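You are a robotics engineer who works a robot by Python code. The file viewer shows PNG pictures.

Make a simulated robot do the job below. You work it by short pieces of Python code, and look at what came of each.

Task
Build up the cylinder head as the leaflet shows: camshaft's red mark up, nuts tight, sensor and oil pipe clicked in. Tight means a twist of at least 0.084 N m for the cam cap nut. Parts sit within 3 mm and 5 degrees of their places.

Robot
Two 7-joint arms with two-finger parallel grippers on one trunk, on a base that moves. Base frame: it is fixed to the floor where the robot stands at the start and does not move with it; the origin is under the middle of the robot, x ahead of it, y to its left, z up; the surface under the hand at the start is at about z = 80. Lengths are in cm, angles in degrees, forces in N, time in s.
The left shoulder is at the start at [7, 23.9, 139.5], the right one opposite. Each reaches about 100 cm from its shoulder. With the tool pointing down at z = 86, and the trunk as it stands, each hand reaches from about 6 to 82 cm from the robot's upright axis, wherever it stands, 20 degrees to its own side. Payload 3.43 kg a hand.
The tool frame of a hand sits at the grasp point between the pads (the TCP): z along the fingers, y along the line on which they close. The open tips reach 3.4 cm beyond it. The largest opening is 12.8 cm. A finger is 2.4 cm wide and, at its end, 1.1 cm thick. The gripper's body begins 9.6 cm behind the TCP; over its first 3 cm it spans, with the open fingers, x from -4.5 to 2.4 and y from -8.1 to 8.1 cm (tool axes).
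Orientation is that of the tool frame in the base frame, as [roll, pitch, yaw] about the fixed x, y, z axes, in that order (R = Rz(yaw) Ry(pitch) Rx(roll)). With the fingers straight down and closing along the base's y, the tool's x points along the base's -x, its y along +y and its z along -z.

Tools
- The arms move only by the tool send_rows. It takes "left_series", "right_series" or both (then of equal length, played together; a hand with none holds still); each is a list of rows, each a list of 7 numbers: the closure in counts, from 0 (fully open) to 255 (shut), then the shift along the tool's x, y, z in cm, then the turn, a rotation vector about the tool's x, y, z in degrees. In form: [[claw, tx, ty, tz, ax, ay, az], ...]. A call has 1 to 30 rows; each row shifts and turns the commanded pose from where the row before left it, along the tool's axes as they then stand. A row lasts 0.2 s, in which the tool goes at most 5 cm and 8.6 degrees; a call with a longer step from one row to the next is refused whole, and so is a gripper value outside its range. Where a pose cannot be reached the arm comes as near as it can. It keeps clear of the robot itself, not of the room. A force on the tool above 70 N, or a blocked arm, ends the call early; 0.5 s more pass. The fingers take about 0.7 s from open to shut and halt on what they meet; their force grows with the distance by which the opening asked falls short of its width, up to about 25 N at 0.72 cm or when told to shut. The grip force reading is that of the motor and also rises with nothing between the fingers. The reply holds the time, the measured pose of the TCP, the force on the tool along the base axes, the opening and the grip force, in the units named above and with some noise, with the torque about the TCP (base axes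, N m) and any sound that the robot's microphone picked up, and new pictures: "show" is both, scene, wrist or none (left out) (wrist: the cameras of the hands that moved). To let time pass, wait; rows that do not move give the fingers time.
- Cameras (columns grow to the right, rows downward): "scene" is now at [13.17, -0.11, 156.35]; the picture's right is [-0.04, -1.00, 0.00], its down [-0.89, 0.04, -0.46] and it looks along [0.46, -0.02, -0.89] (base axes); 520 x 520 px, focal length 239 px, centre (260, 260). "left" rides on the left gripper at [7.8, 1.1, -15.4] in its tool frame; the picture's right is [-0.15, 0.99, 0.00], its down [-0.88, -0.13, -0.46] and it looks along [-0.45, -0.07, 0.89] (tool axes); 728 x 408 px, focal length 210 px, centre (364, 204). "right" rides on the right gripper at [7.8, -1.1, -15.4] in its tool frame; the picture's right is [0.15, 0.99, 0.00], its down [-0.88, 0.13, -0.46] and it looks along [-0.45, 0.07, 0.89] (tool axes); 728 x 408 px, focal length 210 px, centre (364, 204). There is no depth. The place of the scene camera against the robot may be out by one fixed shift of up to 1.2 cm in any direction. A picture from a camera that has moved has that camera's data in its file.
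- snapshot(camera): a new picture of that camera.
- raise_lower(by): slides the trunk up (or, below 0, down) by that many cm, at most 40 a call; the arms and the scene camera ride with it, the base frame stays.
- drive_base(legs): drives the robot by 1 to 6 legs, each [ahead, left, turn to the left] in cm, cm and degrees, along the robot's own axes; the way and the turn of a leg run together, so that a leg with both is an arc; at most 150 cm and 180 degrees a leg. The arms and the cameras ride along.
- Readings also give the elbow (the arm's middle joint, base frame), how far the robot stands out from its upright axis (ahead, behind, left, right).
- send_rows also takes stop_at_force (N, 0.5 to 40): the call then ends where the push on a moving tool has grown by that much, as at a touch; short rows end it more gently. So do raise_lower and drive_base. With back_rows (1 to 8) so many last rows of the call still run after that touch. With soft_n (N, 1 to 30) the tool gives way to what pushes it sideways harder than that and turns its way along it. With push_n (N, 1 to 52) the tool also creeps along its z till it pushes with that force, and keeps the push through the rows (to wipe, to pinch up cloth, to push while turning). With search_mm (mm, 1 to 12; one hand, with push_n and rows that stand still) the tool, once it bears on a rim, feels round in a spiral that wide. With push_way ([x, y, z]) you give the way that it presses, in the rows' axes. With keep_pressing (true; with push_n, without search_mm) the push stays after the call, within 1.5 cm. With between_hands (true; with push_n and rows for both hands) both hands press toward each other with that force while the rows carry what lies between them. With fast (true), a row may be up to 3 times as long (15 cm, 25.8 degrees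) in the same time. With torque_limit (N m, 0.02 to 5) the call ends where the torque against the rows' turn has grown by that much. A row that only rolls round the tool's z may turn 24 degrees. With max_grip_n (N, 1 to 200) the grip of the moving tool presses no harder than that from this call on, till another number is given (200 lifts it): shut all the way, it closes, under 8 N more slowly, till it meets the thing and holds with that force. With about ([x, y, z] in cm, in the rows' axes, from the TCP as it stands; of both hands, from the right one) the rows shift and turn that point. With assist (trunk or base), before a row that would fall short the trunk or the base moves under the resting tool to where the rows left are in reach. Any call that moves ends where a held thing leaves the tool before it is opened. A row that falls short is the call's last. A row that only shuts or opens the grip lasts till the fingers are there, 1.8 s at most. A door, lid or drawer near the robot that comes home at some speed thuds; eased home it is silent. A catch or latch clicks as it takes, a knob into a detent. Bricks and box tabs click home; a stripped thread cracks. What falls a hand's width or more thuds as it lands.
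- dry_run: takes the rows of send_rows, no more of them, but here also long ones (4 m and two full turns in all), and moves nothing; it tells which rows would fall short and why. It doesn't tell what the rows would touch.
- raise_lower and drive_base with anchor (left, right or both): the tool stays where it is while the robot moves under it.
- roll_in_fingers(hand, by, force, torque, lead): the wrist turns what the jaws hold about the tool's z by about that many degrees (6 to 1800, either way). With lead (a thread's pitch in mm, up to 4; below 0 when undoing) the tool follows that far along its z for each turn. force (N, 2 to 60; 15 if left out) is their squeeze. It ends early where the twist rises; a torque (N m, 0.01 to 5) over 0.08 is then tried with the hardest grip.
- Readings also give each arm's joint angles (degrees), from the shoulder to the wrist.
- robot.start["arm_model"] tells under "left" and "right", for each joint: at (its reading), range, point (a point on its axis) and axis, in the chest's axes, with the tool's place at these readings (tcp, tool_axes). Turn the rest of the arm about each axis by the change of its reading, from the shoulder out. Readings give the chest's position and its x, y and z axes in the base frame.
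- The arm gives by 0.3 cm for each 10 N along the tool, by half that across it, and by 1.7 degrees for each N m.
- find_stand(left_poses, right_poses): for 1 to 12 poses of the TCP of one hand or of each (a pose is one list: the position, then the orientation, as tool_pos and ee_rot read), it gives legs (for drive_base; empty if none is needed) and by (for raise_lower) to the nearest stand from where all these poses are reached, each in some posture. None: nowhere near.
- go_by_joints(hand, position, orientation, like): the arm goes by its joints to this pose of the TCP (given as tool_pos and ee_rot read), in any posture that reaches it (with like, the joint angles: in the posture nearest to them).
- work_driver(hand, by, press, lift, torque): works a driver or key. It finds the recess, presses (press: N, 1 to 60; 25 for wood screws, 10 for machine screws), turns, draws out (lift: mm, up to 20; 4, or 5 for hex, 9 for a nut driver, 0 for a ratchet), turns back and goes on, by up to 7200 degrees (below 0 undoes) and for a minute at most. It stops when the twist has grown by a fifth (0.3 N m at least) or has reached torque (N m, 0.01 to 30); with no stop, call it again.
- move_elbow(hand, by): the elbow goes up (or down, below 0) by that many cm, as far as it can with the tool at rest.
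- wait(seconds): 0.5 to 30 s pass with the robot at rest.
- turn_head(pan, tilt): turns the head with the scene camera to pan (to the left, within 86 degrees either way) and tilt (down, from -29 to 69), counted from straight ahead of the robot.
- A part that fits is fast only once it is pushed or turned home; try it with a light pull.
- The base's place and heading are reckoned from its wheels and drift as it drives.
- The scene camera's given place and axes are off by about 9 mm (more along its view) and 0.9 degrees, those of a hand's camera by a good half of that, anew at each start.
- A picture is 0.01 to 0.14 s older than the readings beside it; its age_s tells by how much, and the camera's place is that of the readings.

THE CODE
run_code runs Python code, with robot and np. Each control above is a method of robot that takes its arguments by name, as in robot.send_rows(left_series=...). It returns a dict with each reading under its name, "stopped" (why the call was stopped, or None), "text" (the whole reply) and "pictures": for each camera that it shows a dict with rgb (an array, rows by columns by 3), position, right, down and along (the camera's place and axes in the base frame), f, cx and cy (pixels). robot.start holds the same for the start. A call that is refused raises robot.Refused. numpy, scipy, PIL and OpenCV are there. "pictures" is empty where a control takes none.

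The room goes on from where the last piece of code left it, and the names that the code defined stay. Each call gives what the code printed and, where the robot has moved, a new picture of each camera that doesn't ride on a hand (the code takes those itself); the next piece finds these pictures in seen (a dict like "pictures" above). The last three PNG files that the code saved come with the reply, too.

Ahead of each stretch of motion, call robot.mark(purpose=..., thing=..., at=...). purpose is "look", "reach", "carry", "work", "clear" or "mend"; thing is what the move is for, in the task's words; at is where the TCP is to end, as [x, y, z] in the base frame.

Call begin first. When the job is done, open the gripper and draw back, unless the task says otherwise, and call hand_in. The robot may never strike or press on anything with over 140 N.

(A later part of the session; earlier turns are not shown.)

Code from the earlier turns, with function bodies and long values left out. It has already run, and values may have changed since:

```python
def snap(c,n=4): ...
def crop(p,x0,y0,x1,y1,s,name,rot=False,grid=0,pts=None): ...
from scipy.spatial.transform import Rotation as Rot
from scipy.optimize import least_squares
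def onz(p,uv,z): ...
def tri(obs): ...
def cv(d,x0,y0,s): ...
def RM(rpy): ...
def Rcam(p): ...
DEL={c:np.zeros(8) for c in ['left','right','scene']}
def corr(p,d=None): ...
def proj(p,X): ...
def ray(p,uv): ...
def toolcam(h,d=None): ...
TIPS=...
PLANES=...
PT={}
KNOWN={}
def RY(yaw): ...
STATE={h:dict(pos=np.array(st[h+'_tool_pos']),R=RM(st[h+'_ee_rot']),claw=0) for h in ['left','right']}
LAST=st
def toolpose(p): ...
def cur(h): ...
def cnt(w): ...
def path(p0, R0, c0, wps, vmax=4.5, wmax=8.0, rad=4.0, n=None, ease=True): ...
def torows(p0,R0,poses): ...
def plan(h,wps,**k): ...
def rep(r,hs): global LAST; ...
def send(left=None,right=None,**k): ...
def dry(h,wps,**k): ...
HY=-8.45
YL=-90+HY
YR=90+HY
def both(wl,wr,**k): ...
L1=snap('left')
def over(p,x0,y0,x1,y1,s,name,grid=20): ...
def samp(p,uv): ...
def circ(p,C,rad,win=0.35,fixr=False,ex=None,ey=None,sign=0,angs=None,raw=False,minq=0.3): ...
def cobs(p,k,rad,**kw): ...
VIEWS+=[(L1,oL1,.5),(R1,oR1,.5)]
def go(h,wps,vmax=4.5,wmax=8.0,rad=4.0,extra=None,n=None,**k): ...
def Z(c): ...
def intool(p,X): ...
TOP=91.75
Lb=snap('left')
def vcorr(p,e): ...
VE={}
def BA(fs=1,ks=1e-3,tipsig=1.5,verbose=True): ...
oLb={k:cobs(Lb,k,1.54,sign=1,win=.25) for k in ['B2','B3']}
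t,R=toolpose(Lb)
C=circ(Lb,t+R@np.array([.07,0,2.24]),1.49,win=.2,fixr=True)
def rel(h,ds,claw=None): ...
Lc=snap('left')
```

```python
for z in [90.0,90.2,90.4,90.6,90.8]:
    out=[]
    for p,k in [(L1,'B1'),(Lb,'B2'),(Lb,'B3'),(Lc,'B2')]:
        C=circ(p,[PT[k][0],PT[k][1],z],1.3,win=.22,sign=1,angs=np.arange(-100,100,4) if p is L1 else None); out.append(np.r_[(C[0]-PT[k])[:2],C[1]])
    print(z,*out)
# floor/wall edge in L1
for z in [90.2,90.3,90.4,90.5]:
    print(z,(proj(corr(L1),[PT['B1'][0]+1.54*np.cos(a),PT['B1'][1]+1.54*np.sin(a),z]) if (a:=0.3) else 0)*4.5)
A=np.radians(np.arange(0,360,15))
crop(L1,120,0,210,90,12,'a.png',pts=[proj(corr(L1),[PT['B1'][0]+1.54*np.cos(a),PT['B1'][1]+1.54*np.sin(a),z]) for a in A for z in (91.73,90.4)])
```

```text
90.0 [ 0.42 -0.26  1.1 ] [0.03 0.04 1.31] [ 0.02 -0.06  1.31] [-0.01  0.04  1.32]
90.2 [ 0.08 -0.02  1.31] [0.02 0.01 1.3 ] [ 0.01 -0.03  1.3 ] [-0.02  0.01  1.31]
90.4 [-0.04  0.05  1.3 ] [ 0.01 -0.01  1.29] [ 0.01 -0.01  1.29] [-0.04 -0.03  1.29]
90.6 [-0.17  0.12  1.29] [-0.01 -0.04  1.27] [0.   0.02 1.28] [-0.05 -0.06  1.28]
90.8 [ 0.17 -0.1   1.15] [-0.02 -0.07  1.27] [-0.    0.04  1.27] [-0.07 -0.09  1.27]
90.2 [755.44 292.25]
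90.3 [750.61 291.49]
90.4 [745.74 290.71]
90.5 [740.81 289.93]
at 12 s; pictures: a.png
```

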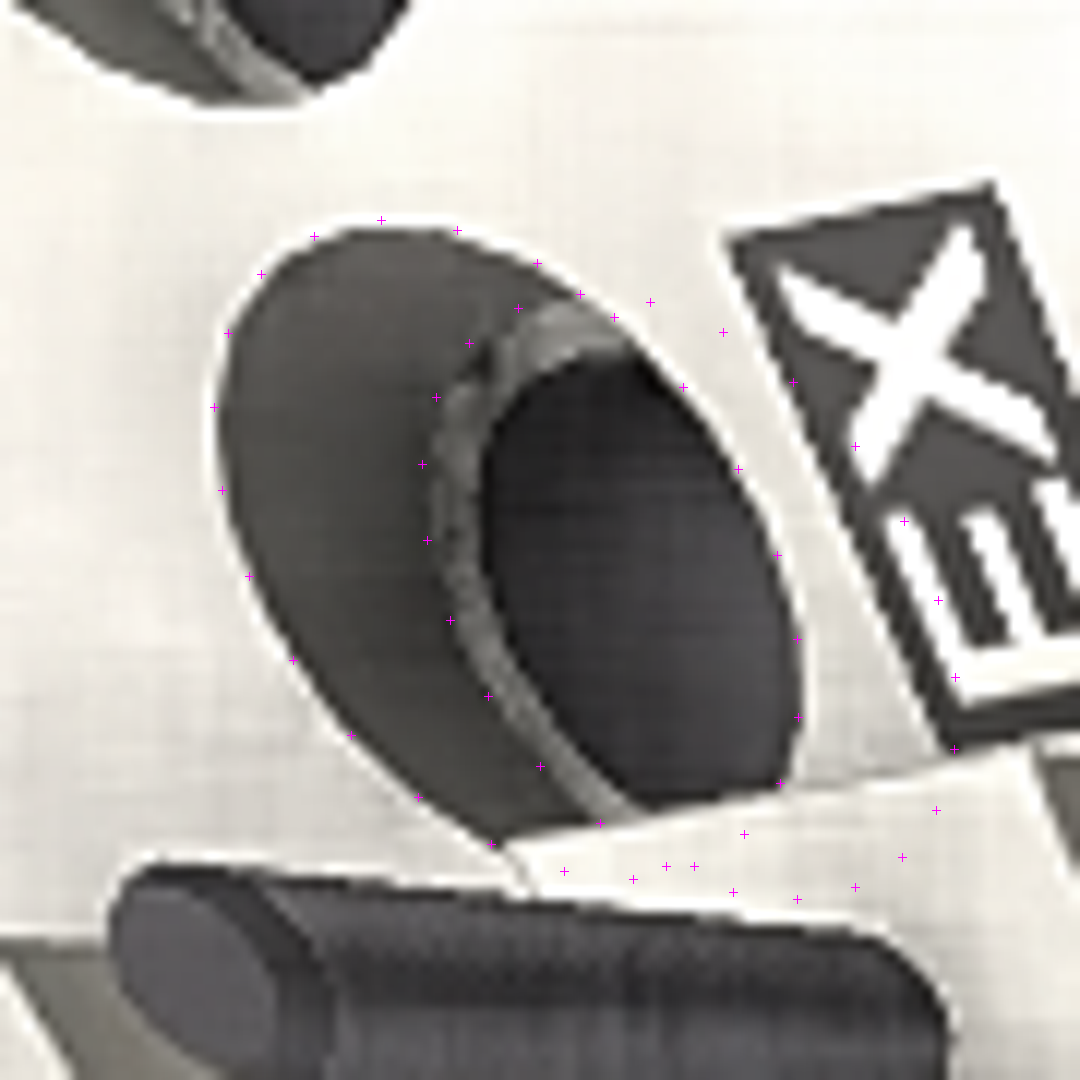

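```python
SB=[15.6,12.0,6.4,2.8,-2.8,-6.4,-12.0,-15.6]
def fithead():
    global HC,HU,HV,HY,YL,YR,TOP
    ks=['B%d'%i for i in range(1,9)]+['PL','PR']; sv=[(s,0) for s in SB]+[(9.2,6.0),(-9.2,6.0)]
    def f(x):
        a=np.radians(x[2]);v=np.array([np.cos(a),np.sin(a)]);u=np.array([-np.sin(a),np.cos(a)])
        return np.concatenate([x[:2]+s*u+w*v-PT[k][:2] for k,(s,w) in zip(ks,sv)])
    s=least_squares(f,[50.5,18.5,-8.45]); a=np.radians(s.x[2]); HY=s.x[2];YL=-90+HY;YR=90+HY
    TOP=np.mean([PT[k][2] for k in ks]); HC=np.array([s.x[0],s.x[1],0]);HV=np.array([np.cos(a),np.sin(a),0]);HU=np.array([-np.sin(a),np.cos(a),0])
    print('head',s.x,TOP,s.fun)
fithead()
def H(s,v,z): return HC+s*HU+v*HV+np.array([0,0,z])
def unH(X): return np.array([(X-HC)@HU,(X-HC)@HV,X[2]])
print({k:unH(PT[k]) for k in ['SH','PL','PR','cNL','cNR','cFR','sNL_','sFL_','sFM_','sFR_','sNR_']})
FILLED={1:'K1'}
def register(p,near,show=True):
    feats=[('B%d'%(i+1),H(s,0,TOP+(1.2 if i+1 in FILLED else 0)),1.49 if i+1 in FILLED else 1.54,0 if i+1 in FILLED else 1) for i,s in enumerate(SB)]
    feats+=[('PL',H(9.2,6,TOP),.45,1),('PR',H(-9.2,6,TOP),.45,1),('SH',PT['SH'],.93,1)]
    out=[]
    for k,X,rd,sg in feats:
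        uv=proj(corr(p),X)
        if not(10<uv[0]<718 and 8<uv[1]<250) or np.linalg.norm((X-near)[:2])<1: continue
        try: C,r_,e,n=circ(p,X,rd,win=.25,sign=sg)
        except Exception: continue
        good=n>=45 and abs(r_-rd)<.05 and e<.03
        if show: print('  ',k,(C-X)[:2],'r %.2f e %.3f n %d'%(r_,e,n),good)
        if good: out.append((C-X,(1 if sg else .3)/(4+np.linalg.norm((X-near)[:2]))**2))
    if not out: return None
    return sum(d*w for d,w in out)/sum(w for d,w in out)
ZG=85.4;ZT=105.5;OPEN=cnt(4.0)
def tap_pick(k,yaw):
    name='black (EX) tappet' if k[0]=='K' else 'yellow (IN) tappet'
    X=PT[k]; p0,_=cur('left'); Rg=RY(yaw)
    robot.mark(purpose='reach',thing=name,at=[X[0],X[1],ZG])
    go('left',[((p0[0],p0[1],ZT-1),None,None),((X[0],X[1],ZT-1),Rg,OPEN),((X[0],X[1],88.0),None,None)])
    p=snap('left',2); C,r_,e,n=circ(p,X,1.49,win=.4); print(k,C,r_,e,n)
    assert n>30 and abs(r_-1.49)<.07 and np.linalg.norm(C-X)<.5
    t,R=toolpose(p); d=np.array([C[0],C[1],ZG])-t
    r=send(left=rel('left',[(d[0],d[1],d[2]*.35),(0,0,d[2]*.45),(0,0,d[2]*.2)])+[Z(OPEN),Z(255),Z(255)])
    assert not r['stopped'] and 2.7<r['left_grip_width']<3.05
    p=snap('left',2); t,R=toolpose(p); zt=t[2]-X[2]
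    C=circ(p,t+R@np.array([0,0,zt]),1.49,win=.3,fixr=True); o=intool(p,C[0]); print('in hand',o,C[2:])
    return o
def tap_carry(k,i,o):
    name='black (EX) tappet' if k[0]=='K' else 'yellow (IN) tappet'
    B=H(SB[i-1],0,TOP); tg=B+np.array([0,0,2.6+.8])-RY(YL)@o; p0,_=cur('left')
    robot.mark(purpose='carry',thing=name,at=[tg[0],tg[1],95.4])
    go('left',[((p0[0],p0[1],92),None,None),((p0[0],p0[1]-1,ZT+.5),None,None),((tg[0],tg[1],ZT+.5),RY(YL),None),(tg,None,None)])
    p=snap('left',3); t,R=toolpose(p)
    C=circ(p,t+R@o,1.49,win=.2,fixr=True); o2=intool(p,C[0]); print('in hand',o2,C[2:])
    d=register(p,B); over(p,200,0,520,260,4,'a.png')
    if d is None: d=np.zeros(3); print('no registration')
    sh=B+d-(t+R@(o2+np.array([0,0,2.6]))); print('shift',sh)
    return sh,p
def tap_set(k,i,sh):
    name='black (EX) tappet' if k[0]=='K' else 'yellow (IN) tappet'
    dz=sh[2]-1.05
    r=send(left=rel('left',[(sh[0],sh[1],dz*.15),(0,0,dz*.15),(0,0,dz*.2),(0,0,dz*.25),(0,0,dz*.25)]),stop_at_force=5)
    assert not r['stopped'] and abs(r['left_ft_force'][2])<3.5
    robot.mark(purpose='clear',thing=name,at=list(cur('left')[0]))
    send(left=[Z(OPEN)]); FILLED[i]=k
    p=snap('left',2); crop(p,300,110,430,230,6,'b.png')
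o=tap_pick('K2',-135); sh,Lp=tap_carry('K2',4,o)
```

```text
head [50.54 18.47 -8.54] 91.72487718274343 [-0.01  0.01 -0.02 -0.02 -0.01 -0.   -0.02 -0.   -0.03  0.01 -0.01 -0.   -0.01  0.02 -0.01  0.01  0.05 -0.02  0.07  0.  ]
{'SH': array([-9.23, -5.21, 91.72]), 'PL': array([ 9.22,  5.94, 91.73]), 'PR': array([-9.21,  5.93, 91.73]), 'cNL': array([20.49, -7.48, 91.72]), 'cNR': array([-20.57,  -7.43,  91.71]), 'cFR': array([-20.43,   7.47,  91.72]), 'sNL_': array([18.43, -2.88, 98.19]), 'sFL_': array([18.48,  2.91, 98.09]), 'sFM_': array([-0.02,  2.92, 98.17]), 'sFR_': array([-18.46,   2.9 ,  98.3 ]), 'sNR_': array([-18.48,  -2.87,  98.27])}
left t 14.9 pos [55.21 46.74 87.7 ] rpy [ 179.89   -0.43 -134.41] F [0.4, 0.1, -0.1] T [-0.02, 0.02, 0.03] w 4.07 gf 0.0 J [50.7, 59.6, -76.3, 87.6, -109.0, 69.0, -105.2]
  stopped: None ["left joints allow a turn about the tool's z of: [70.0, -310.0]"]
K2 [55.43 46.58 83.14] 1.4838148925293981 0.01400136930283602 64
left t 16.6 pos [55.37 46.57 85.53] rpy [ 179.82   -0.44 -135.07] F [0.1, -0.4, -0.5] T [-0.02, 0.01, 0.02] w 2.86 gf 24.6 J [49.4, 57.8, -76.7, 84.5, -109.6, 67.1, -106.7]
  stopped: None ["left joints allow a turn about the tool's z of: [60.0, -310.0]"]
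in hand [-0.01  0.01  2.39] (0.018365401592889685, 57)
left t 20.5 pos [51.2  21.24 97.55] rpy [-179.65    0.1   -98.26] F [0.4, 0.6, 0.2] T [0.0, 0.01, 0.0] w 2.86 gf 24.7 J [56.6, 44.0, -75.5, 115.0, -115.6, 91.1, -30.5]
  stopped: None ["left joints allow a turn about the tool's z of: [150.0, -220.0]"]
in hand [-0.04  0.02  2.39] (0.02573698489682774, 51)
   B2 [ 0.12 -0.01] r 1.52 e 0.016 n 65 True
   B3 [ 0.12 -0.03] r 1.52 e 0.011 n 42 False
   B5 [ 0.11 -0.04] r 1.53 e 0.009 n 72 True
   B6 [ 0.11 -0.06] r 1.54 e 0.010 n 52 True
   PL [-0.17  0.1 ] r 0.34 e 0.030 n 40 False
   PR [ 0.04 -0.07] r 0.45 e 0.008 n 72 True
shift [-0.15 -0.09 -0.84]
at 20 s; pictures: scene, a.png
```

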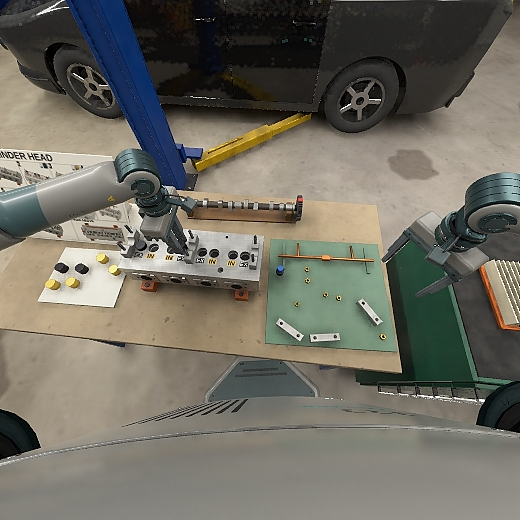

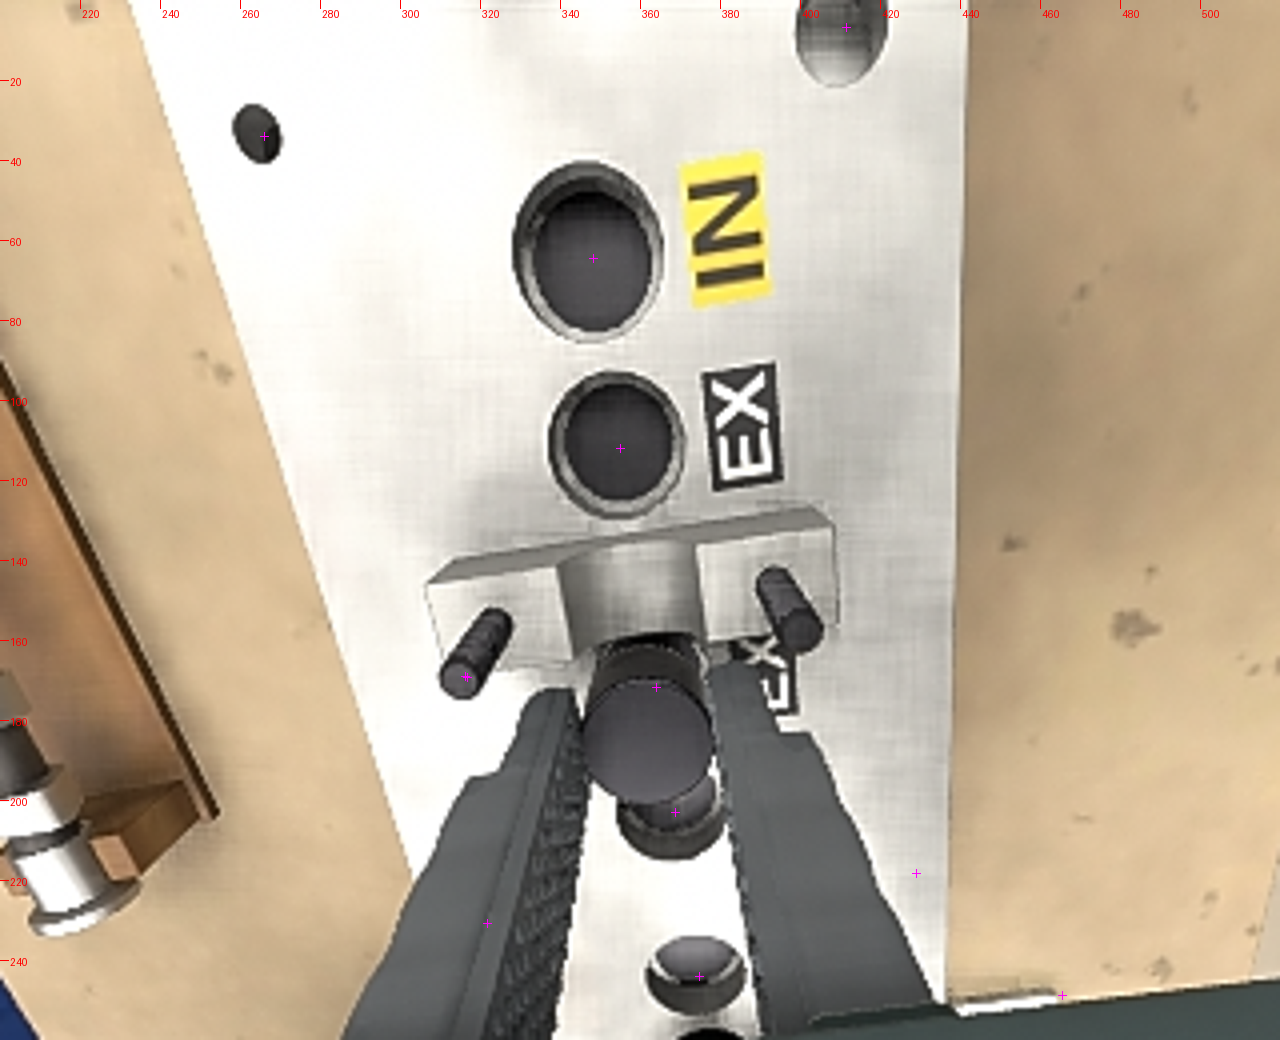

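```python
def addview(p,extra=None):
    o={}
    feats=[('B%d'%(i+1),1.54) for i in range(8) if i+1 not in FILLED]+[('PL',.45),('PR',.45),('SH',.93)]
    for k,rd in feats:
        uv=proj(corr(p),PT[k])
        if not(10<uv[0]<718 and 8<uv[1]<250): continue
        try: C,r_,e,n=circ(p,PT[k],rd,win=.25,sign=1)
        except Exception: continue
        if n>=50 and abs(r_-rd)<.05 and e<.03: o[k]=tuple(proj(corr(p),C))
    o.update(extra or {})
    if len(o)>1: VIEWS.append((p,o,.4))
    return list(o)
print(addview(Lp,cv(dict(sFM=(459,680),sNM=(801,630)),200,0,4))); LB4=Lp
tap_set('K2',4,sh)
o=tap_pick('K3',YL); sh,Lp=tap_carry('K3',5,o)
```

```text
['B2', 'B5', 'B6', 'PR', 'sFM', 'sNM']
left t 21.9 pos [50.87 21.21 95.58] rpy [-179.74    0.03  -98.16] F [0.1, -0.4, -0.2] T [0.0, -0.01, 0.02] w 2.86 gf 24.9 J [55.1, 43.5, -76.3, 113.7, -117.5, 89.5, -31.0]
  stopped: None ["left joints allow a turn about the tool's z of: [150.0, -220.0]"]
left t 22.5 pos [50.87 21.17 95.59] rpy [-179.8     0.06  -98.16] F [-0.1, -1.1, -0.4] T [-0.02, 0.01, -0.01] w 3.97 gf 0.1 J [55.1, 43.5, -76.3, 113.6, -117.5, 89.6, -30.9]
  stopped: None ["left joints allow a turn about the tool's z of: [150.0, -220.0]"]
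left t 26.5 pos [51.32 57.75 87.92] rpy [-179.88    0.07  -98.79] F [0.2, 0.8, 0.5] T [0.04, 0.0, 0.0] w 3.97 gf 0.1 J [46.9, 68.3, -74.2, 82.9, -103.1, 63.8, -83.2]
  stopped: None ["left joints allow a turn about the tool's z of: [90.0, -260.0]"]
K3 [51.27 57.77 83.14] 1.4943247667853579 0.012935752516410881 67
left t 28.2 pos [51.3  57.79 85.63] rpy [179.93   0.03 -98.83] F [-0.4, 0.1, -0.4] T [-0.01, 0.03, 0.02] w 2.85 gf 25.0 J [45.3, 66.4, -74.5, 79.9, -103.4, 61.7, -84.2]
  stopped: None ["left joints allow a turn about the tool's z of: [90.0, -260.0]"]
in hand [-0.07  0.    2.49] (0.04006550375494866, 42)
left t 30.0 pos [ 51.12  55.29 104.53] rpy [-179.83    0.09  -98.75] F [1.0, 0.2, -0.4] T [-0.07, 0.02, 0.0] w 0.0 gf 19.4 J [56.6, 76.1, -66.3, 99.4, -99.3, 82.3, -76.3]
  stopped: stopped in row 7 (left hand): the held thing left the tool; the commanded pose is now the measured one ["left joints allow a turn about the tool's z of: [90.0, -250.0]", 'heard: thud', 'stopped in row 7 (left hand): the held thing left the tool; the commanded pose is now the measured one']
in hand [-0.    0.18  2.49] (0.0656496469527319, 16)
no registration
shift [ -0.84 -39.62  -7.71]
at 30 s; pictures: scene, b.png, a.png
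```

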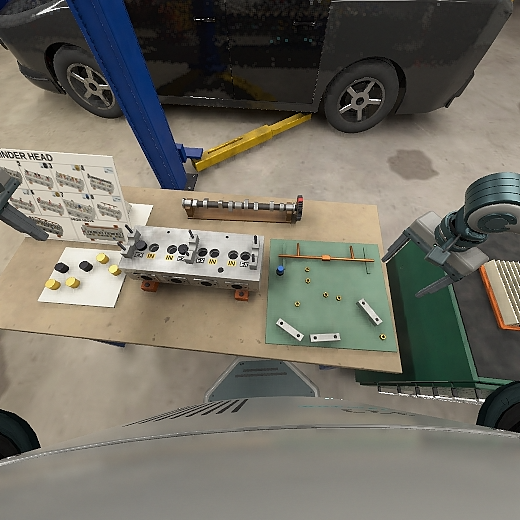

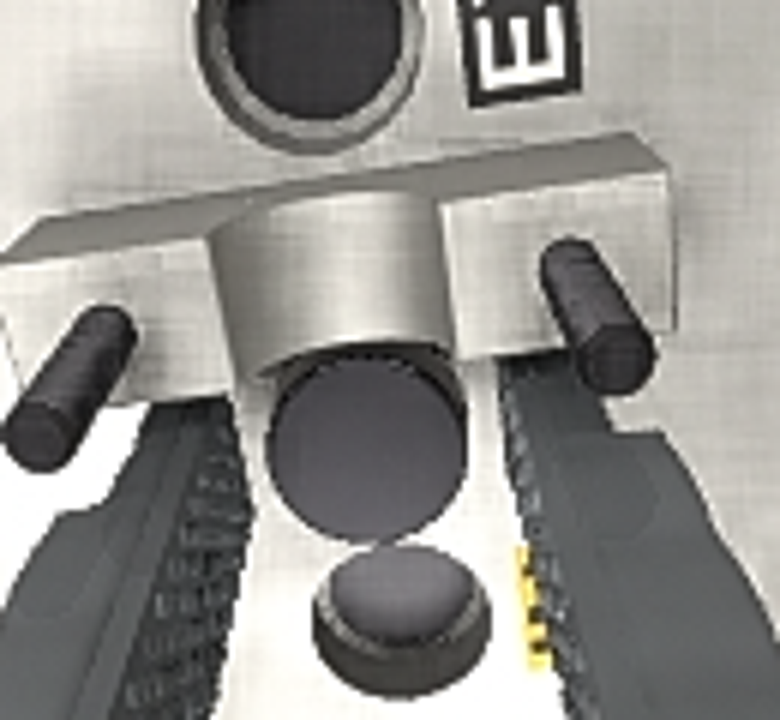

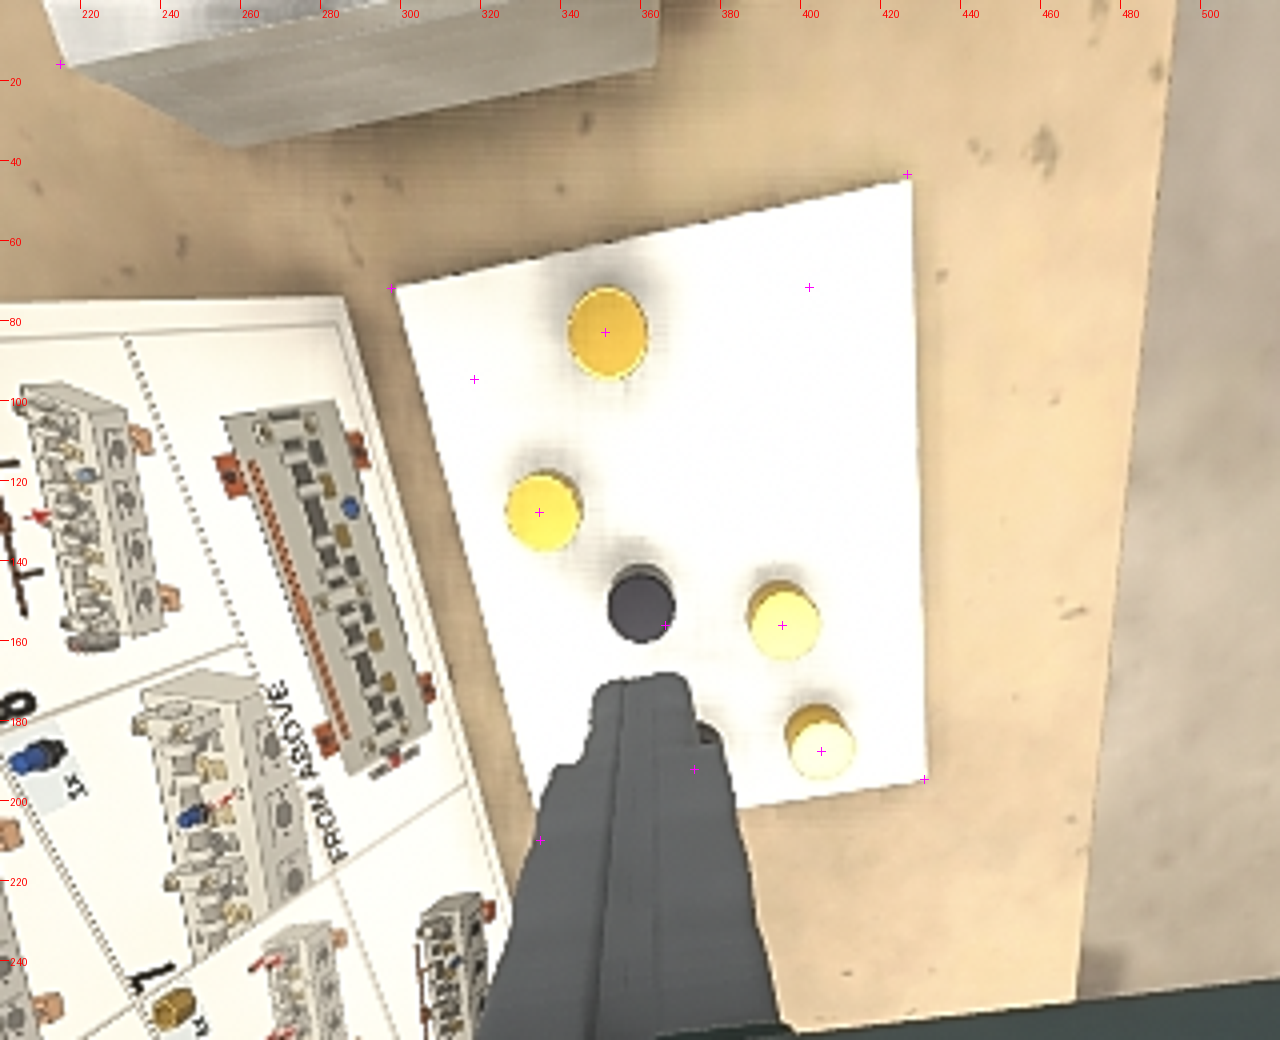

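```python
Lp=snap('left',6); Sx=snap('scene',6)
X=onz(corr(Lp),(360.3,151.5),83.14); C=circ(Lp,X,1.49); print(C)
print(proj(corr(Sx),C[0]))
for k in ['Y1','Y2','Y3','Y4']: print(k,circ(Lp,PT[k],1.49),PT[k])
crop(Lp,310,100,430,200,9,'a.png'); crop(Sx,30,235,140,310,10,'b.png',pts=[proj(corr(Sx),C[0]),proj(corr(Sx),PT['K4']),proj(corr(Sx),PT['Y2'])])
crop(Lp,120,60,330,290,5,'c.png')
```

```text
(array([51.98, 56.82, 83.14]), np.float64(1.4717229526099807), 0.019990636896720093, 62)
[ 83.67 265.11]
Y1 (array([50.  , 46.72, 83.2 ]), np.float64(1.4292316593499204), 0.032341099271192775, 44) [50.16 46.67 83.2 ]
Y2 (array([54.66, 51.98, 83.21]), np.float64(1.4795189490683187), 0.05131974266993977, 44) [54.72 51.85 83.21]
Y3 (array([46.26, 59.38, 83.21]), np.float64(1.4998381369011613), 0.0293388554484445, 58) [46.38 59.26 83.21]
Y4 (array([45.95, 65.6 , 83.21]), np.float64(1.4809222479510946), 0.03696115185705384, 49) [46.02 65.52 83.21]
at 30 s; pictures: a.png, b.png, c.png
```

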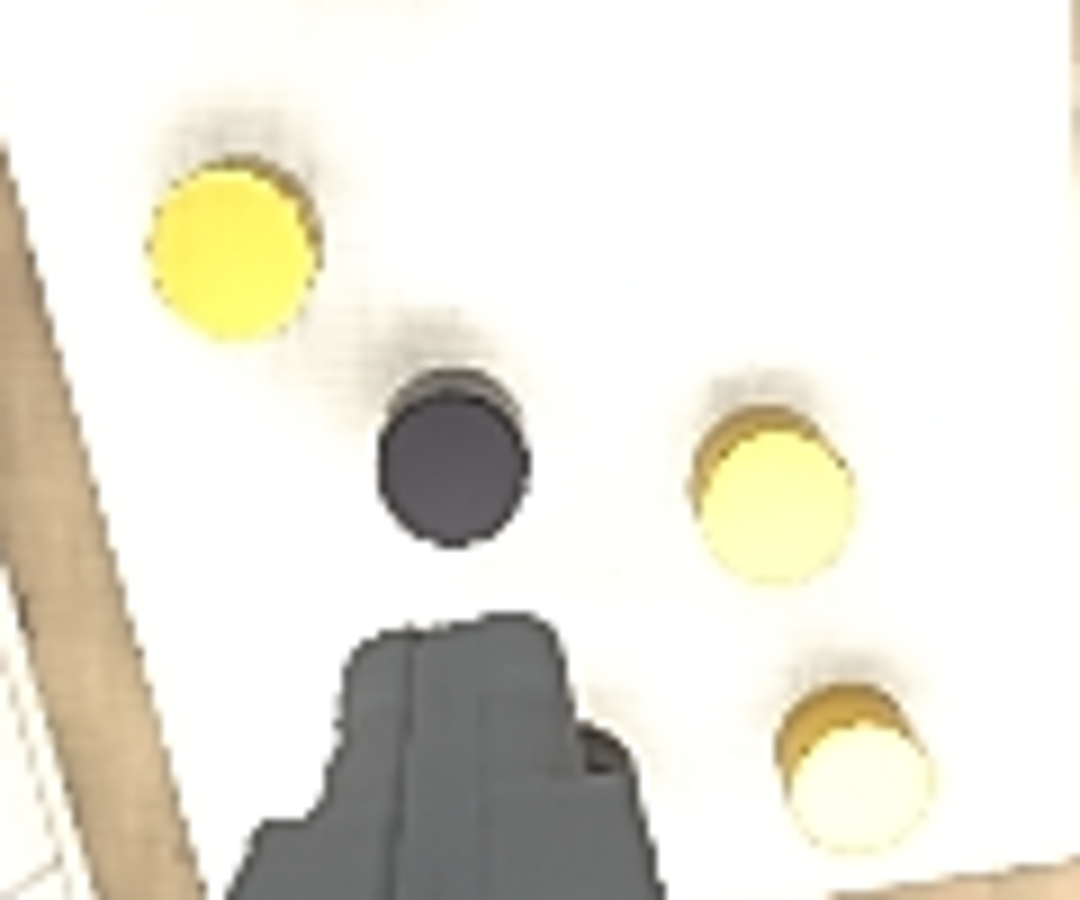

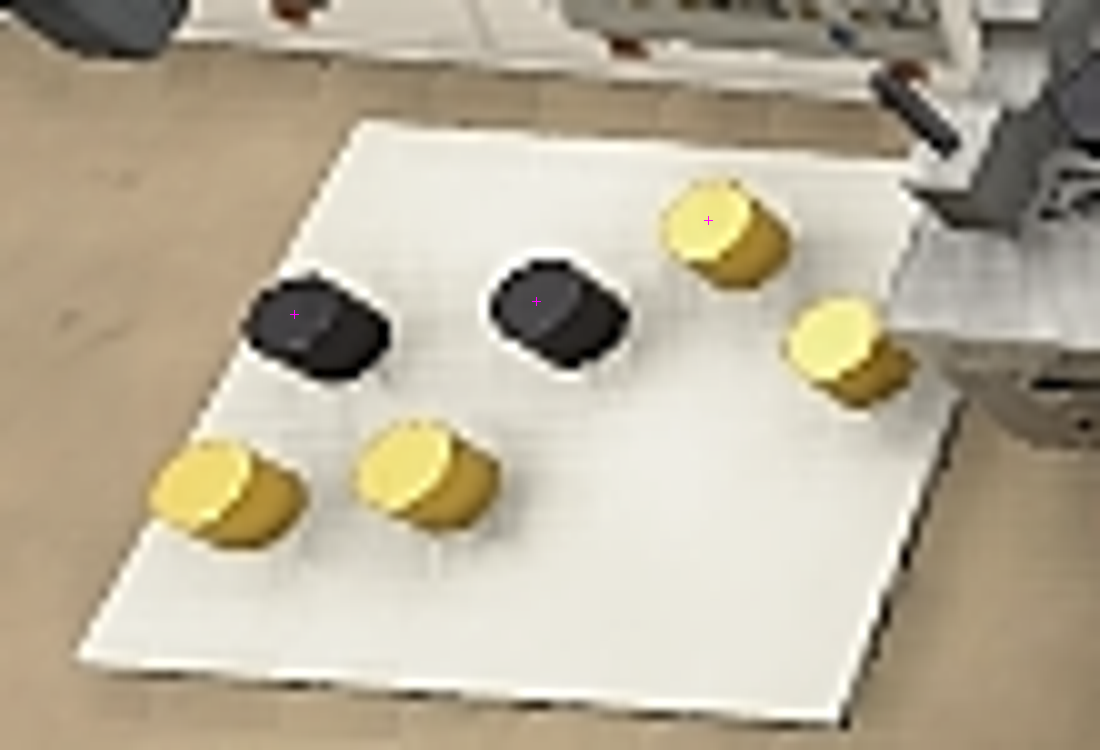

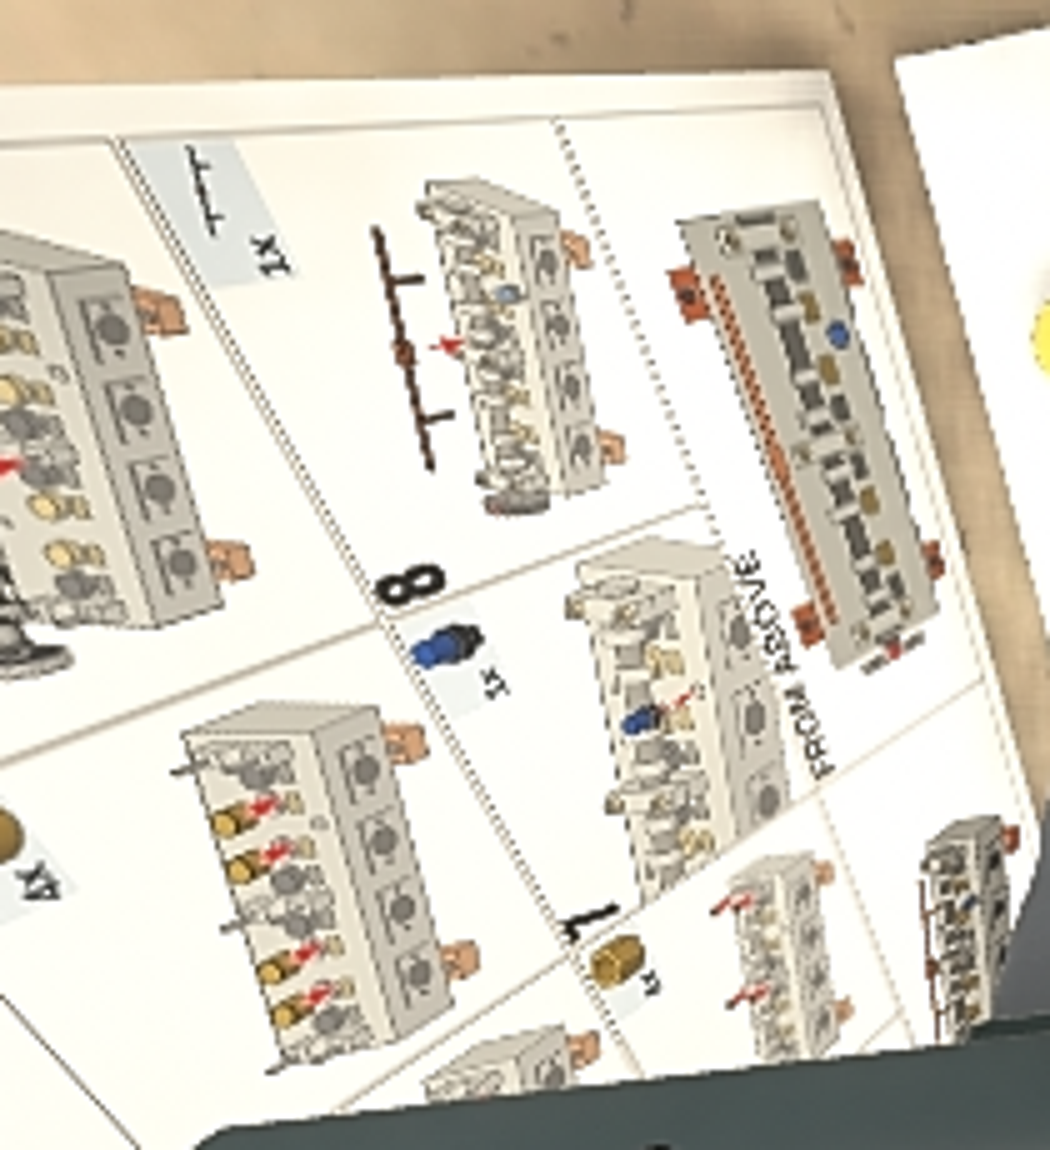

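```python
PT['K3']=np.array([52.05,56.75,83.14])
for p_,o_,s_ in VIEWS: 
    if 'K3' in o_: o_['K3old']=o_.pop('K3')
PLANES[4]=['K1','K2','K3old','K4']
ZG=85.1
def tap_pick(k,yaw,purpose='reach',lift=True):
    name='black (EX) tappet' if k[0]=='K' else 'yellow (IN) tappet'
    X=PT[k]; p0,_=cur('left'); Rg=RY(yaw)
    robot.mark(purpose=purpose,thing=name,at=[X[0],X[1],ZG])
    w=[((p0[0],p0[1],ZT-1),None,None),((X[0],X[1],ZT-1),Rg,OPEN)] if lift else [((X[0],X[1],97),Rg,OPEN)]
    r=go('left',w+[((X[0],X[1],88.0),None,None)]); assert not r['stopped']
    p=snap('left',2); C,r_,e,n=circ(p,X,1.49,win=.4); print(k,C,r_,e,n)
    assert n>30 and abs(r_-1.49)<.07 and np.linalg.norm(C-X)<.5
    t,R=toolpose(p); d=np.array([C[0],C[1],ZG])-t
    r=send(left=rel('left',[(d[0],d[1],d[2]*.35),(0,0,d[2]*.45),(0,0,d[2]*.2)])+[Z(OPEN),Z(255),Z(255)])
    assert not r['stopped'] and 2.7<r['left_grip_width']<3.05
    p=snap('left',2); t,R=toolpose(p); zt=t[2]-83.15
    C=circ(p,t+R@np.array([0,0,zt]),1.49,win=.3,fixr=True); o=intool(p,C[0]); print('in hand',o,C[2:]); crop(p,300,110,430,230,6,'c.png')
    return o
def tap_carry(k,i,o):
    name='black (EX) tappet' if k[0]=='K' else 'yellow (IN) tappet'
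    B=H(SB[i-1],0,TOP); tg=B+np.array([0,0,2.6+.8])-RY(YL)@o; p0,_=cur('left')
    robot.mark(purpose='carry',thing=name,at=[tg[0],tg[1],95.4])
    r=go('left',[((p0[0],p0[1],92),None,None),((p0[0],p0[1]-1,ZT+.3),None,None),((tg[0],tg[1],ZT+.3),RY(YL),None),(tg,None,None)],vmax=4.2)
    assert not r['stopped']
    p=snap('left',3); t,R=toolpose(p)
    C=circ(p,t+R@o,1.49,win=.2,fixr=True); o2=intool(p,C[0]); print('in hand',o2,C[2:])
    d=register(p,B); over(p,200,0,520,260,4,'a.png')
    if d is None: d=np.zeros(3); print('no registration')
    sh=B+d-(t+R@(o2+np.array([0,0,2.6]))); print('shift',sh)
    return sh,p
o=tap_pick('K3',YL,'mend',lift=False); sh,Lp=tap_carry('K3',5,o)
```

```text
left t 31.6 pos [52.13 56.88 87.86] rpy [-179.95   -0.09  -98.79] F [-0.2, 0.2, -0.7] T [-0.01, -0.01, -0.02] w 4.01 gf 0.0 J [44.9, 66.7, -70.3, 82.2, -104.4, 65.6, -83.2]
  stopped: None ["left joints allow a turn about the tool's z of: [90.0, -260.0]"]
K3 [52.12 56.58 83.14] 1.4936801977596332 0.012483185028927535 65
left t 33.2 pos [52.15 56.71 85.23] rpy [-179.95   -0.13  -98.73] F [-0.6, -0.1, -0.7] T [0.0, 0.04, 0.01] w 2.83 gf 25.3 J [44.3, 64.7, -72.7, 79.1, -104.5, 62.5, -83.7]
  stopped: None ["left joints allow a turn about the tool's z of: [90.0, -260.0]"]
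in hand [-0.06 -0.    2.08] (0.02812520257886897, 42)
left t 38.3 pos [50.21 15.6  96.99] rpy [-179.98    0.18  -98.23] F [0.0, 0.4, -1.0] T [-0.02, -0.04, 0.03] w 2.83 gf 24.7 J [56.2, 36.9, -76.1, 114.6, -117.5, 94.3, -24.7]
  stopped: None ["left joints allow a turn about the tool's z of: [150.0, -210.0]"]
in hand [-0.06  0.    2.08] (0.025394803633987273, 54)
   B3 [-0.1  -0.09] r 1.51 e 0.017 n 62 True
   B4 [-0.04 -0.04] r 1.43 e 0.023 n 52 False
   B6 [-0.11 -0.05] r 1.53 e 0.012 n 71 True
   B7 [-0.11 -0.07] r 1.54 e 0.012 n 54 True
   PR [-0.2  -0.05] r 0.45 e 0.009 n 72 True
   SH [-0.1  -0.03] r 0.86 e 0.010 n 72 False
shift [-0.22 -0.03 -0.58]
at 38 s; pictures: scene, c.png, a.png
```

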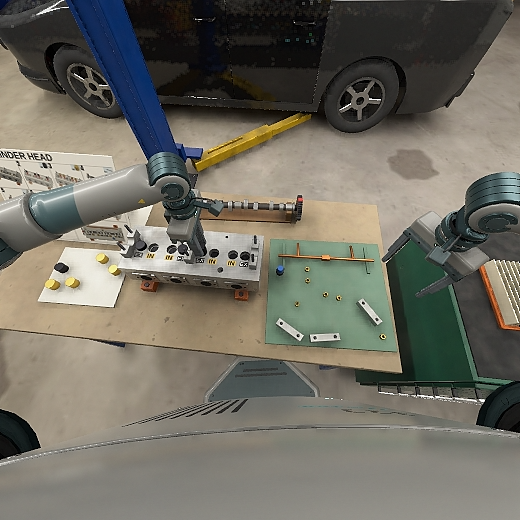

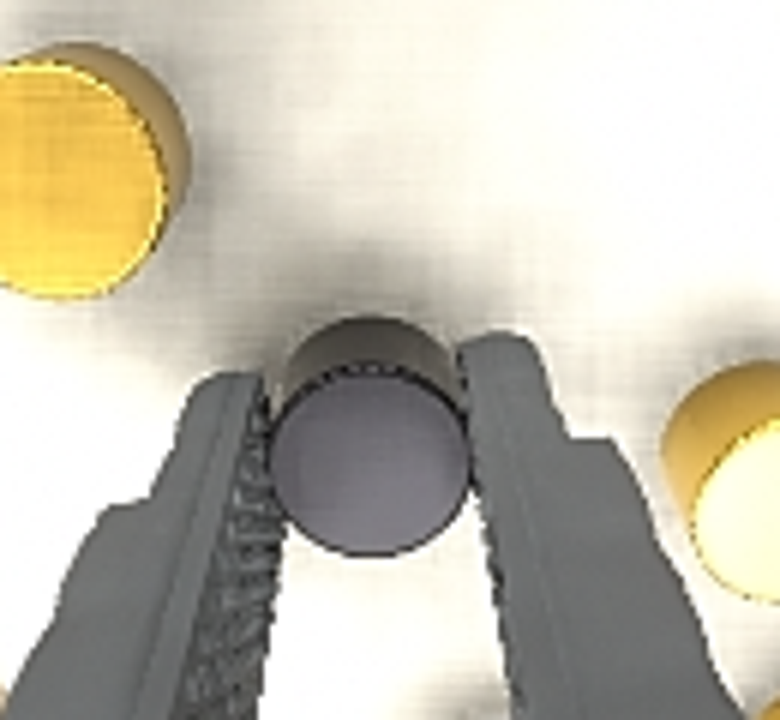

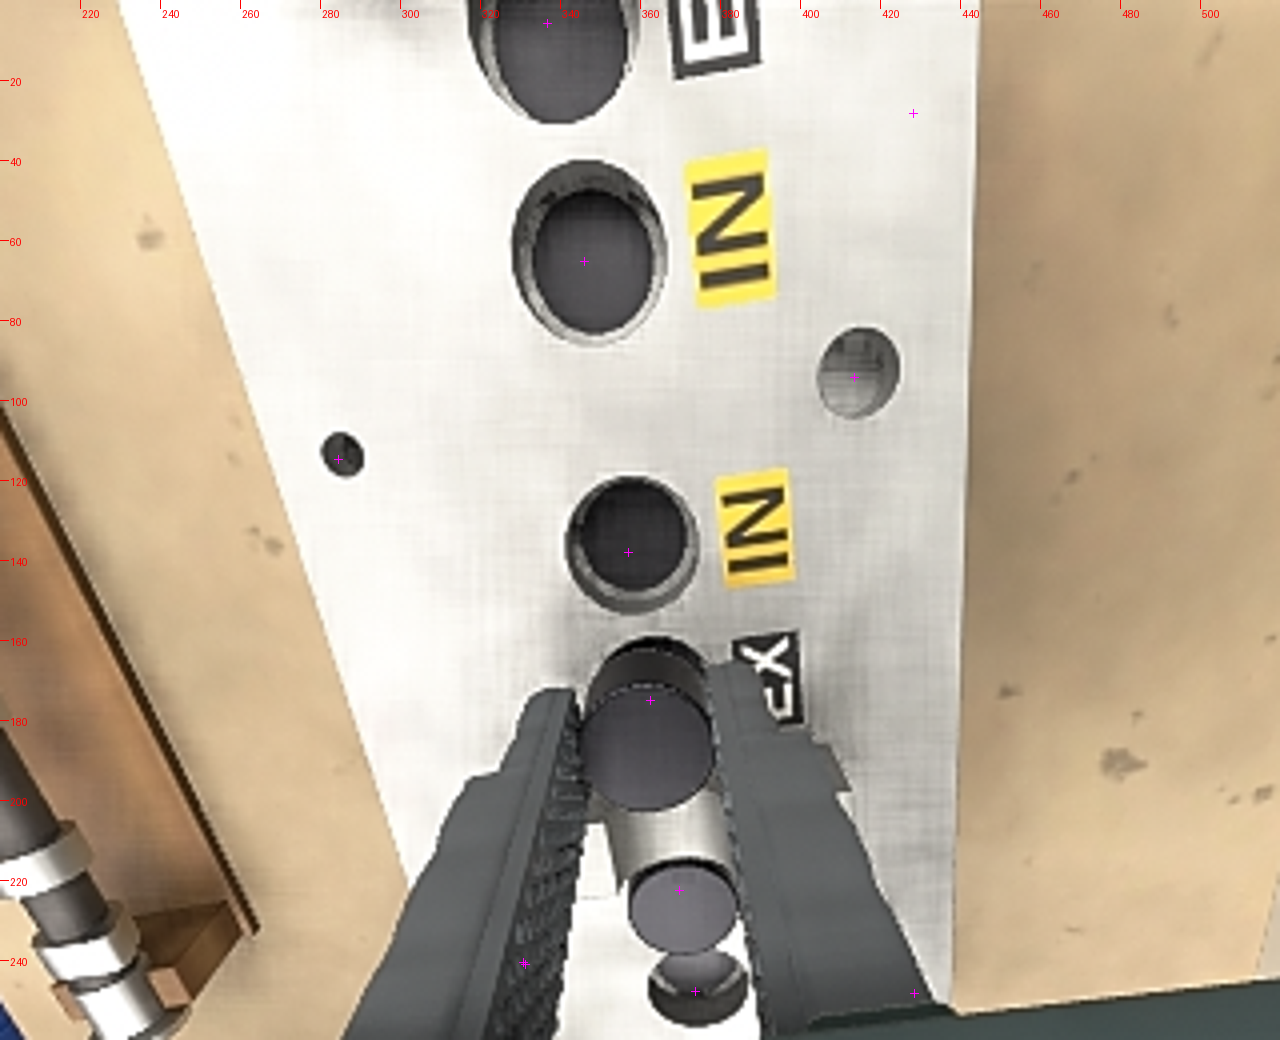

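```python
def register(p,near,show=True):
    feats=[('B%d'%(i+1),H(s,0,TOP+(1.2 if i+1 in FILLED else 0)),1.47 if i+1 in FILLED else 1.535,0 if i+1 in FILLED else 1) for i,s in enumerate(SB)]
    feats+=[('PL',H(9.2,5.93,TOP),.45,1),('PR',H(-9.2,5.93,TOP),.45,1),('SH',PT['SH'],.86,1)]
    out=[];txt=''
    for k,X,rd,sg in feats:
        uv=proj(corr(p),X)
        if not(10<uv[0]<718 and 8<uv[1]<250) or np.linalg.norm((X-near)[:2])<1: continue
        try: C,r_,e,n=circ(p,X,rd,win=.25,sign=sg)
        except Exception: continue
        good=n>=45 and abs(r_-rd)<.05 and e<.03
        txt+='  %s %s r%.2f n%d %s'%(k,(C-X)[:2],r_,n,'' if good else 'x')
        if good: out.append((C-X,(1 if sg else .3)/(4+np.linalg.norm((X-near)[:2]))**2))
    if show: print(txt)
    if not out: return None
    return sum(d*w for d,w in out)/sum(w for d,w in out)
def rep(r,hs):
    global LAST; LAST=r
    for h in hs:
        p,R=cur(h)
        print(h,'t',r['t'],'pos',p,'rpy',Rot.from_matrix(R).as_euler('xyz',degrees=True),'F',r[h+'_ft_force'],r.get(h+'_mean force',''),'T',r[h+'_wrist_torque'],'w',r[h+'_grip_width'],'gf',r[h+'_finger_force'])
    extra=[l for l in r['text'].split('\n') if not any(l.startswith(x) for x in ['t:','left_','right_','trunk','robot x','stands','chest','head pan','at ','left joints','right joints'])]
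    if r['stopped'] or extra: print('  stopped:',r['stopped'],extra)
print(addview(Lp,{'SH':cobs(Lp,'SH',.86,sign=1,win=.25)}))
tap_set('K3',5,sh)
o=tap_pick('K4',YL); sh,Lp=tap_carry('K4',8,o)
```

```text
['B3', 'B6', 'B7', 'PR', 'SH']
left t 39.7 pos [50.01 15.45 96.26] rpy [179.92   0.24 -98.15] F [-0.5, 0.2, -0.7]  T [-0.03, 0.0, 0.01] w 2.83 gf 24.8
  stopped: stopped in row 5 (left hand): the force on the tool changed by as much as was asked; the commanded pose now lies on the row's line, as far along as the tool got ["stopped in row 5 (left hand): the force on the tool changed by as much as was asked; the commanded pose now lies on the row's line, as far along as the tool got"]
Traceback (most recent call last):
  File "code25", line 25, in <module>
    tap_set('K3',5,sh)
    ~~~~~~~^^^^^^^^^^^
  File "code21", line 60, in tap_set
    assert not r['stopped'] and abs(r['left_ft_force'][2])<3.5
           ^^^^^^^^^^^^^^^^^^^^^^^^^^^^^^^^^^^^^^^^^^^^^^^^^^^
AssertionError
at 40 s; pictures: scene
```

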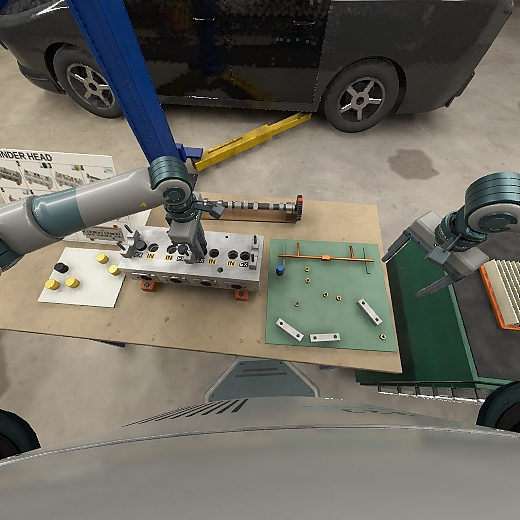

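```python
def tap_meas(i,o):
    B=H(SB[i-1],0,TOP)
    p=snap('left',4); t,R=toolpose(p)
    C=circ(p,t+R@o,1.49,win=.25,fixr=True); o2=intool(p,C[0]); print('in hand',o2,C[2:])
    print('free r',circ(p,t+R@o2,1.49,win=.2))
    d=register(p,B); crop(p,310,110,420,230,9,'a.png')
    sh=B+d-(t+R@(o2+np.array([0,0,2.6]))); print('shift',sh)
    return sh,p
sh,Lq=tap_meas(5,o)
```

```text
in hand [-0.06  0.    2.08] (0.03525406183802238, 46)
free r (array([50.03, 15.52, 94.18]), np.float64(1.5034164482577757), 0.02975610320282107, 46)
  B4 [-0.09 -0.2 ] r1.54 n52 x  B6 [-0.07 -0.08] r1.52 n63   B7 [-0.07 -0.08] r1.54 n56   PR [-0.1  -0.07] r0.45 n72   SH [-0.06 -0.05] r0.86 n72 
shift [0.04 0.1  0.15]
at 40 s; pictures: a.png
```

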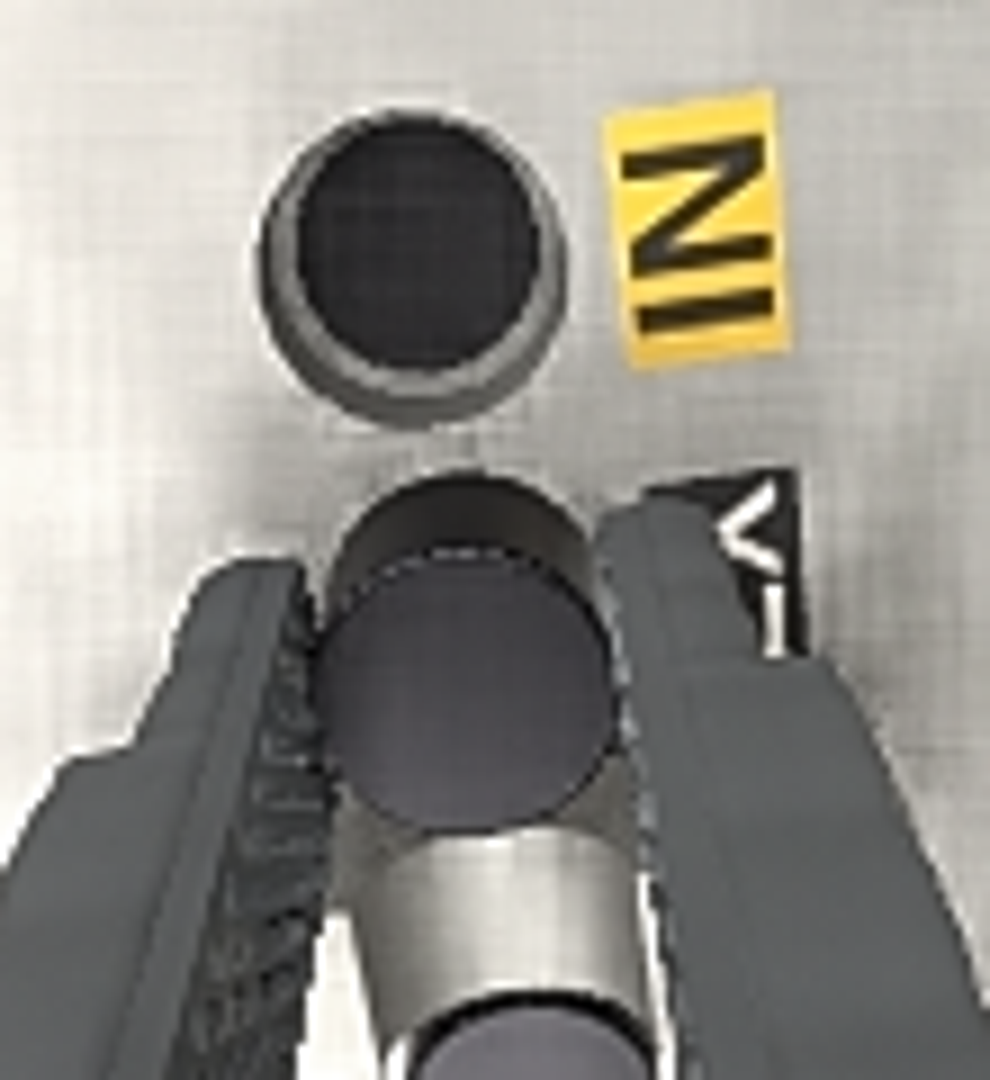

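```python
r=send(left=rel('left',[(0.04,0.13,0.05),(0,0,-.15),(0,0,-.25),(0,0,-.3),(0,0,-.3)]),stop_at_force=5)
sh,Lq=tap_meas(5,o)
```

```text
left t 41.1 pos [50.1  15.71 95.57] rpy [-179.97    0.37  -98.15] F [0.2, 0.8, 2.6]  T [0.05, -0.01, -0.02] w 2.83 gf 25.2
in hand [-0.05  0.01  2.08] (0.04551170272558247, 44)
free r (array([50.1 , 15.74, 93.49]), np.float64(1.4656039035094646), 0.03138065959294356, 49)
  B4 [0.04 0.1 ] r1.54 n44 x  B6 [0.03 0.12] r1.54 n64   B7 [0.01 0.06] r1.55 n56   PR [0.05 0.09] r0.46 n72   SH [-0.02  0.13] r0.86 n71 
shift [0.05 0.01 0.84]
at 41 s; pictures: scene, a.png
```

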